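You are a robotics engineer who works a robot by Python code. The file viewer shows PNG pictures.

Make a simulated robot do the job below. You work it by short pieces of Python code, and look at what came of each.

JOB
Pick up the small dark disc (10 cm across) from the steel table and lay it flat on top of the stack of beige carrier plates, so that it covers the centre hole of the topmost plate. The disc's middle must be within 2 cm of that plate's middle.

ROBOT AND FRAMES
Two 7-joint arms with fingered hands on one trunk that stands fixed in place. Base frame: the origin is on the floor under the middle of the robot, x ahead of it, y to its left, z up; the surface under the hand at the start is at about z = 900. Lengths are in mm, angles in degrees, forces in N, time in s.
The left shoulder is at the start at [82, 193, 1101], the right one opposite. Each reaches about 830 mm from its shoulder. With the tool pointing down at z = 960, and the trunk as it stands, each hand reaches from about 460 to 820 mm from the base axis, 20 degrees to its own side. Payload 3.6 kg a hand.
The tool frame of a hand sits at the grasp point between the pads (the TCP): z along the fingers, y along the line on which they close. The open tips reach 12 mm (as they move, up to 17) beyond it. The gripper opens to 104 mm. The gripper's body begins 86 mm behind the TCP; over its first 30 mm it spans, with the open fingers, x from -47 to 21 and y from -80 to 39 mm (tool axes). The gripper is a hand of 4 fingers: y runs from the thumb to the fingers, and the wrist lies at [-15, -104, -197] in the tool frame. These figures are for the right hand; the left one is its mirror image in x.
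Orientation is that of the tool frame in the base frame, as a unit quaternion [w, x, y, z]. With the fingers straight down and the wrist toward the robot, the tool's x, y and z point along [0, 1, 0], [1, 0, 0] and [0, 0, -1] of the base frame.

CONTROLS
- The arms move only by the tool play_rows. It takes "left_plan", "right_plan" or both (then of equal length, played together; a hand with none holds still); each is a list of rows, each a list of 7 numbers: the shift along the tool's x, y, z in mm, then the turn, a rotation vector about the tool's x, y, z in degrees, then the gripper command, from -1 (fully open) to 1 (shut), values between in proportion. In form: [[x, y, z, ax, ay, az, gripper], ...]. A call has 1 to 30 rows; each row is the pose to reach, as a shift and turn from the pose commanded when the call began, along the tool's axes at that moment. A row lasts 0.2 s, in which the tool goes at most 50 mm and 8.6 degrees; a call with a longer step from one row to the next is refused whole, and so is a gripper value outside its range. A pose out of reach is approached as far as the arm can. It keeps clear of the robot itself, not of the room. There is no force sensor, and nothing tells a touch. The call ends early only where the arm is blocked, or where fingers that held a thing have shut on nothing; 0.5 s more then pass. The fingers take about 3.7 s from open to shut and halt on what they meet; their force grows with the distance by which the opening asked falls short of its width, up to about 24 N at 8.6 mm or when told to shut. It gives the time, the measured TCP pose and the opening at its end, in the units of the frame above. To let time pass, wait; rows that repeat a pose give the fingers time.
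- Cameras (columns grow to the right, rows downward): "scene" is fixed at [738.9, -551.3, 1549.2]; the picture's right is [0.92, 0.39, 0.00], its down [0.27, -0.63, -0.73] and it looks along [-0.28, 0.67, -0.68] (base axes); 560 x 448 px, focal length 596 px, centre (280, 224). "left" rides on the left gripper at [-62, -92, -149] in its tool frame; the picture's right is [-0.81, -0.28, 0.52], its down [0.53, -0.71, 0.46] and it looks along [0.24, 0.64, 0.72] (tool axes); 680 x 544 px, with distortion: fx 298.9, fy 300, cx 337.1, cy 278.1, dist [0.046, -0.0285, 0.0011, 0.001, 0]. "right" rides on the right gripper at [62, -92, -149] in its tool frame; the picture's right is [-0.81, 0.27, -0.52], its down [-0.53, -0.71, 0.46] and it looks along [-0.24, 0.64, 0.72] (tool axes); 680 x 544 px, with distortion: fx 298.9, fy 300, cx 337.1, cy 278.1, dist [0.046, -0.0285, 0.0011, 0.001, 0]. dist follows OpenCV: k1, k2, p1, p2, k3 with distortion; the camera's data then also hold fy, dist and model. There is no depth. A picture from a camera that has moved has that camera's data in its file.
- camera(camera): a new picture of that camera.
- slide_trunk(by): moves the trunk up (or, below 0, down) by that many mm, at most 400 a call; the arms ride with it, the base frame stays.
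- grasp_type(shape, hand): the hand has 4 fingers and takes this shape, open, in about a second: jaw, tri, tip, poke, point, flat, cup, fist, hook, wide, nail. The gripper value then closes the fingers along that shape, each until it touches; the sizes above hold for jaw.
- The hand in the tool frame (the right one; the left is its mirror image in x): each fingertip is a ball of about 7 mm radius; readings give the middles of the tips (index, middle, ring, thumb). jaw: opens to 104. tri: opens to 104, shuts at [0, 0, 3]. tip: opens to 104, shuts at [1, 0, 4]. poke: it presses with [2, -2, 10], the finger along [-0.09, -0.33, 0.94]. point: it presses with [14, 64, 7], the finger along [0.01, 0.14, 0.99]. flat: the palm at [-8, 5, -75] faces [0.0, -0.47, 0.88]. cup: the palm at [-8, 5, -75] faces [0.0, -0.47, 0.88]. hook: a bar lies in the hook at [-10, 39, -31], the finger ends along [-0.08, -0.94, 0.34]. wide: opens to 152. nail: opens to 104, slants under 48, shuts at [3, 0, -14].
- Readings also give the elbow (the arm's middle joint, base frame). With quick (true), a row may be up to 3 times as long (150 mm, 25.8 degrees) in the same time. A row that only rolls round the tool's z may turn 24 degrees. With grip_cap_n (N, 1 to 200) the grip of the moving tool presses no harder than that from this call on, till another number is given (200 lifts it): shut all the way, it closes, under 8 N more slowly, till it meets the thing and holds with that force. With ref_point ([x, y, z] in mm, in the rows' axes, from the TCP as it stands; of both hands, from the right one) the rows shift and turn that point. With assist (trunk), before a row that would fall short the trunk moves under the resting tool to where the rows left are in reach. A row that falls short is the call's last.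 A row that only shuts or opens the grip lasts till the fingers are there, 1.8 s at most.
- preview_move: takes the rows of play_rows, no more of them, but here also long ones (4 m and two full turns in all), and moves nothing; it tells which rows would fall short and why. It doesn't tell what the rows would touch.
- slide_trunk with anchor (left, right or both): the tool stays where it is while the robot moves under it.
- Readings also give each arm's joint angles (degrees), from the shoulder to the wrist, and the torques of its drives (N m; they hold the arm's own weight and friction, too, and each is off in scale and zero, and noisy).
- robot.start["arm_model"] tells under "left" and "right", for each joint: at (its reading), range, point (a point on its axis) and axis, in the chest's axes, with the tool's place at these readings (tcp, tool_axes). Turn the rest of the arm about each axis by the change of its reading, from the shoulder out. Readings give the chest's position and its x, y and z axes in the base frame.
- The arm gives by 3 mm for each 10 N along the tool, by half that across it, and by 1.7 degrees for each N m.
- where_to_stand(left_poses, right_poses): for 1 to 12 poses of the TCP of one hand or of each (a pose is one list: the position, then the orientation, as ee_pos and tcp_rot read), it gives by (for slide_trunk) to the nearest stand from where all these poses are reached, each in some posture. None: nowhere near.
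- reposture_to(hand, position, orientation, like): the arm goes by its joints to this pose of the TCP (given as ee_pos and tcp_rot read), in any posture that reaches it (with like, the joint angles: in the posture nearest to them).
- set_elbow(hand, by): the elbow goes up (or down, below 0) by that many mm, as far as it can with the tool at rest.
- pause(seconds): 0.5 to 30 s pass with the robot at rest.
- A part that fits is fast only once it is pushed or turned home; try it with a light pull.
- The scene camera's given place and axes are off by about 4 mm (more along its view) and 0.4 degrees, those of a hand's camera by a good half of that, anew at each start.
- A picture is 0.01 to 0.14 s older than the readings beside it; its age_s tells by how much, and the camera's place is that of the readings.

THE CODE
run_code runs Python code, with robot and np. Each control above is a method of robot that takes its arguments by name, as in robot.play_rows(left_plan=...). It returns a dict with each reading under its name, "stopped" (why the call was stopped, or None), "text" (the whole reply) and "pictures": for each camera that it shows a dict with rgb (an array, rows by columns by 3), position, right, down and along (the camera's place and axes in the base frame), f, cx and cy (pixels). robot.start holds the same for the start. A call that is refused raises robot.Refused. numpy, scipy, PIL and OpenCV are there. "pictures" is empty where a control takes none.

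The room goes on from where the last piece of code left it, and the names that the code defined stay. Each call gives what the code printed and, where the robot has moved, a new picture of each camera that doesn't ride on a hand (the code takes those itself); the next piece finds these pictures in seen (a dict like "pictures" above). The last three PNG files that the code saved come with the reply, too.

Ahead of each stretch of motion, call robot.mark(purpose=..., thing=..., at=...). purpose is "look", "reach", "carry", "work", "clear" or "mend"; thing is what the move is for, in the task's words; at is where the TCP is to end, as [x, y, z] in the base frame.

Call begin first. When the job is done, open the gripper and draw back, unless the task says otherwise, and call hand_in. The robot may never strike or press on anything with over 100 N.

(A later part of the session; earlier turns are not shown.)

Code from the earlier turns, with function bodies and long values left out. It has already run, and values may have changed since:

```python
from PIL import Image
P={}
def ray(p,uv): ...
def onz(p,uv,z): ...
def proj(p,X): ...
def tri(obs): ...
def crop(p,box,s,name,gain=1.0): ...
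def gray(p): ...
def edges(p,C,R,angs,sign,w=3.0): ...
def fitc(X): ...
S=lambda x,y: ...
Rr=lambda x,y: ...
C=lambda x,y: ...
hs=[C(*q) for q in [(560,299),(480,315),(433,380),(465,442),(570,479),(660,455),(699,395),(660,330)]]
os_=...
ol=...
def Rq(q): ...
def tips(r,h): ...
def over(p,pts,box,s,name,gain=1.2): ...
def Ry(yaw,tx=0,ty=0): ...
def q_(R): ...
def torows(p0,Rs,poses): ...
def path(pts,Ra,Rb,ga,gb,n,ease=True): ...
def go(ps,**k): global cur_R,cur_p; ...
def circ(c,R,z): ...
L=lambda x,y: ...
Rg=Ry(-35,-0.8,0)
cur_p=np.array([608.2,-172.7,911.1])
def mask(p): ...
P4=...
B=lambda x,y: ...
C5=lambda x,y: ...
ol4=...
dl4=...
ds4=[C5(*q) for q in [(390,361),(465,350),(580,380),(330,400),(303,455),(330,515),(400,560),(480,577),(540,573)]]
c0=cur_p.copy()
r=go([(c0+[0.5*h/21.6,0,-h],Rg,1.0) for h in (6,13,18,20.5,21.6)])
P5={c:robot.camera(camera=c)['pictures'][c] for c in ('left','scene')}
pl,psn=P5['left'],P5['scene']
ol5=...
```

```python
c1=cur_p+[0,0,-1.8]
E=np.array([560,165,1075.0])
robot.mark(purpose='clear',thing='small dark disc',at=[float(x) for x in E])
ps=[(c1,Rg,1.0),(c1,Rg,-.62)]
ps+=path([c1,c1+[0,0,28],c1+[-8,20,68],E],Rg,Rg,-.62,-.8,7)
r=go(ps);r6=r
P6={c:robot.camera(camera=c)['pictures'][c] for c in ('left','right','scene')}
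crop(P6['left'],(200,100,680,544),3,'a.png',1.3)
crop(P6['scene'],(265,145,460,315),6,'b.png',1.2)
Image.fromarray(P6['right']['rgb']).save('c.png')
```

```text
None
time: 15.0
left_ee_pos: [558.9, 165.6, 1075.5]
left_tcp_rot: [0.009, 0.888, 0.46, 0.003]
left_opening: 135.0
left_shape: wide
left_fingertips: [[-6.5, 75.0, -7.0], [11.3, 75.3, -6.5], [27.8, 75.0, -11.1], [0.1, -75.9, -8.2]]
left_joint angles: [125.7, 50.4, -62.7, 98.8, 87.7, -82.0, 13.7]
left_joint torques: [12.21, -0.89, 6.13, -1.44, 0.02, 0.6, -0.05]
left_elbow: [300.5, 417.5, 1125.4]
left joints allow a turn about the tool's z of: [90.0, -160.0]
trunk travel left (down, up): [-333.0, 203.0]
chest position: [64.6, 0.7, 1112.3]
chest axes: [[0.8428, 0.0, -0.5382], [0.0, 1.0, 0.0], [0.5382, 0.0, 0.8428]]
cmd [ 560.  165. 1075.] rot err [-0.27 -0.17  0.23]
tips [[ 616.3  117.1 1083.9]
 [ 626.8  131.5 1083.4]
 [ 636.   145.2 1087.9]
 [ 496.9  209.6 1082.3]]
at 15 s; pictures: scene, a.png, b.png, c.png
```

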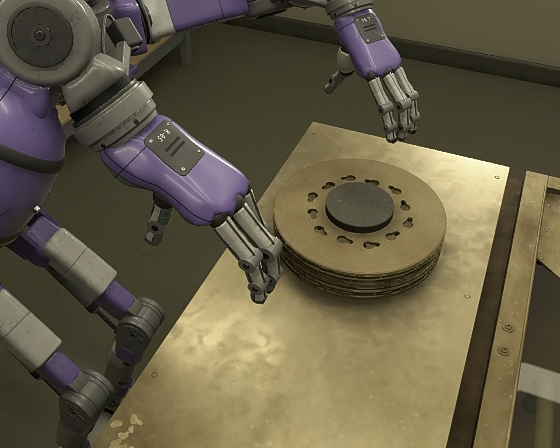

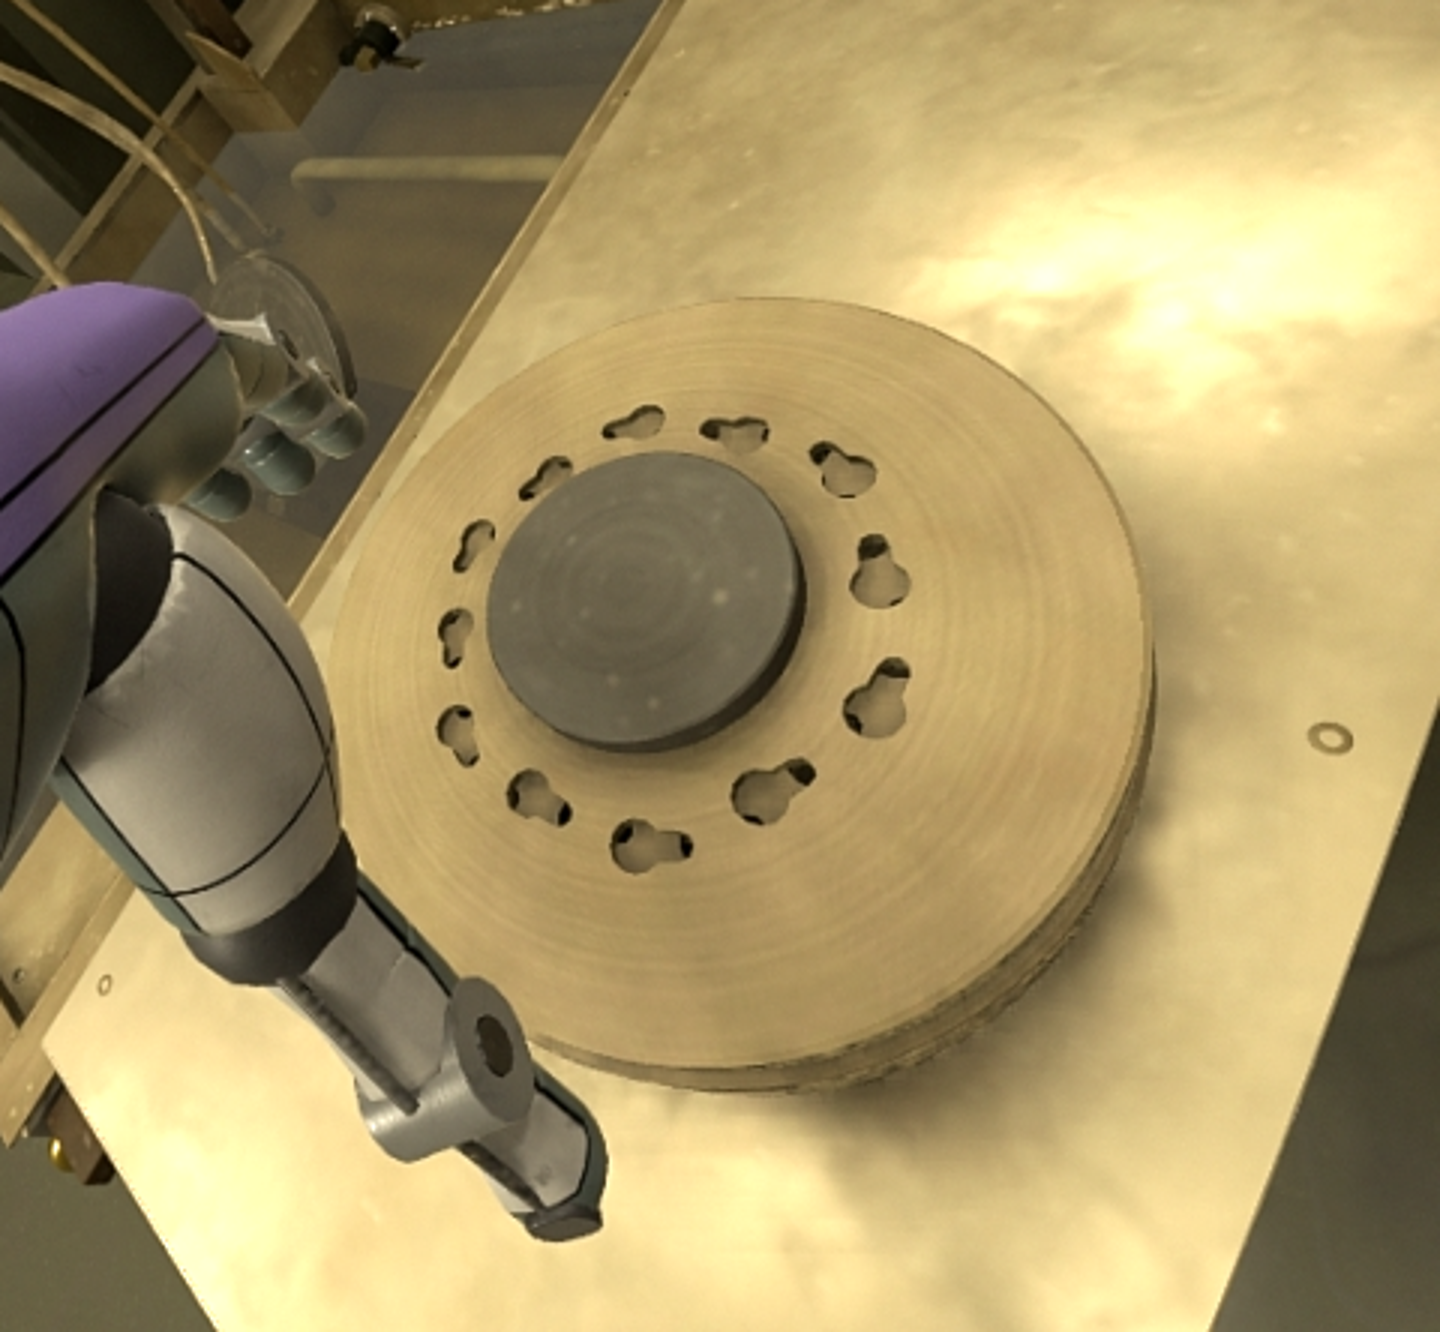

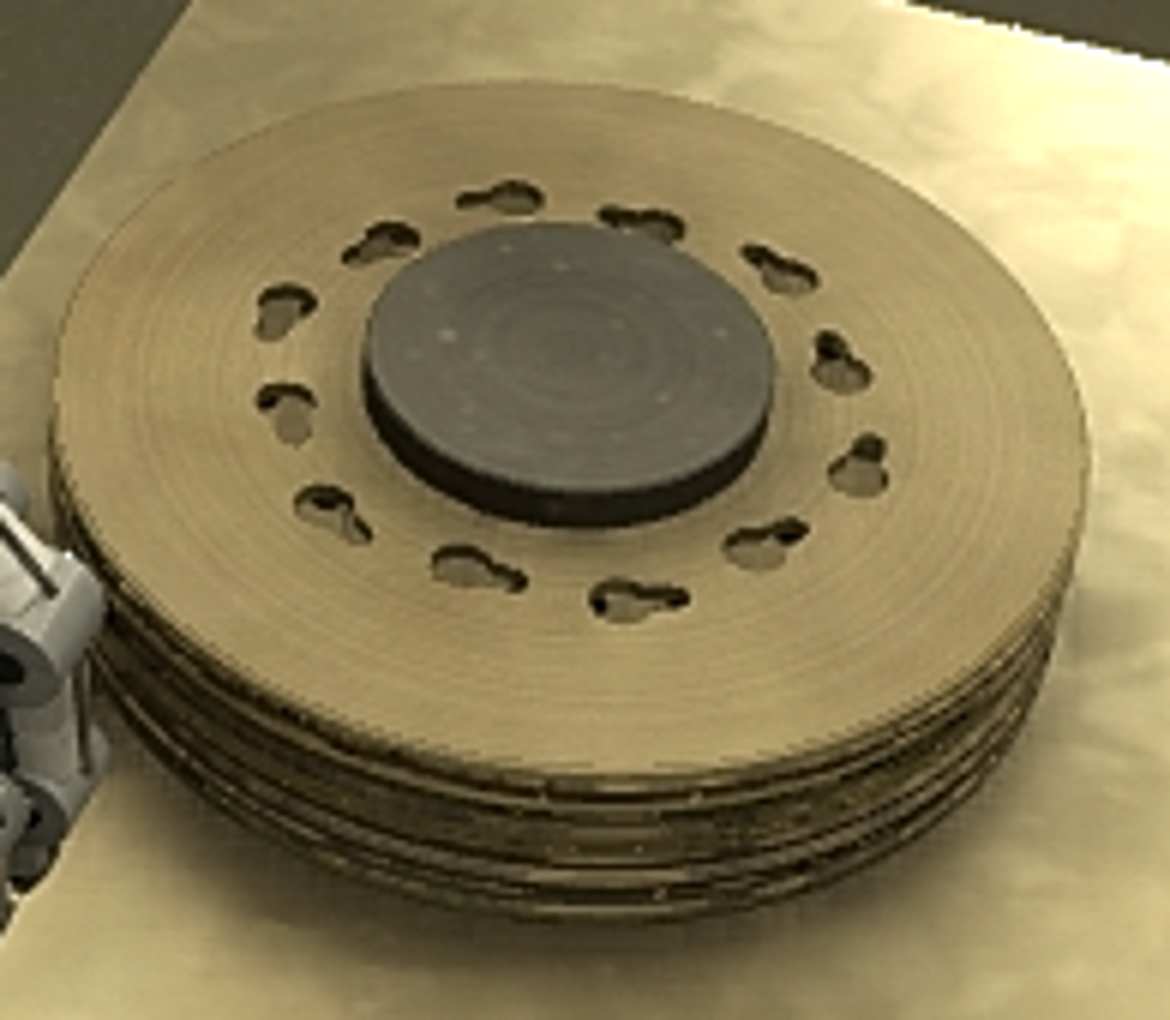

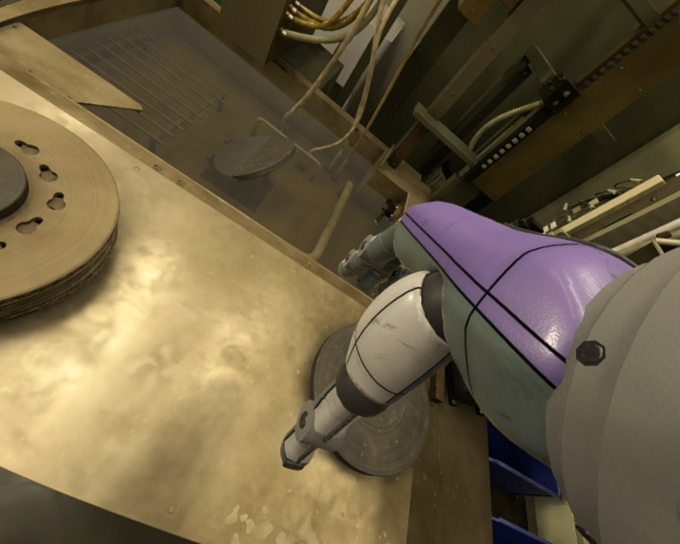

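```python
d6=[C(*q) for q in [(560,220),(440,245),(366,345),(410,435),(490,480),(580,492),(700,465),(776,370),(735,282),(660,237)]]
print('scene disc',fitc(onz(P6['scene'],d6,974)),'hole',fitc(onz(P['scene'],hs,962)))
l6=[B(*q) for q in [(665,451),(570,478),(505,545),(487,615),(520,700),(610,743),(720,712),(785,635),(797,570),(755,485)]]
o6=[B(*q) for q in [(770,296),(600,332),(430,452),(340,620),(540,1035),(720,1067),(950,995),(1100,820),(1146,630),(1085,460),(950,340)]]
print('left disc',fitc(onz(P6['left'],l6,974)),'plate',fitc(onz(P6['left'],o6,962)))
```

```text
scene disc (array([591.6,  99.3,  50.3]), np.float64(0.82)) hole (array([591.4,  99.6,  32.9]), np.float64(0.39))
left disc (array([589.2,  96.4,  50.4]), np.float64(0.35)) plate (array([587.6,  99.3, 126.1]), np.float64(0.81))
at 15 s; pictures: none, as the robot has not moved
```

Request:
hand_in()

```text
Handed in.
```

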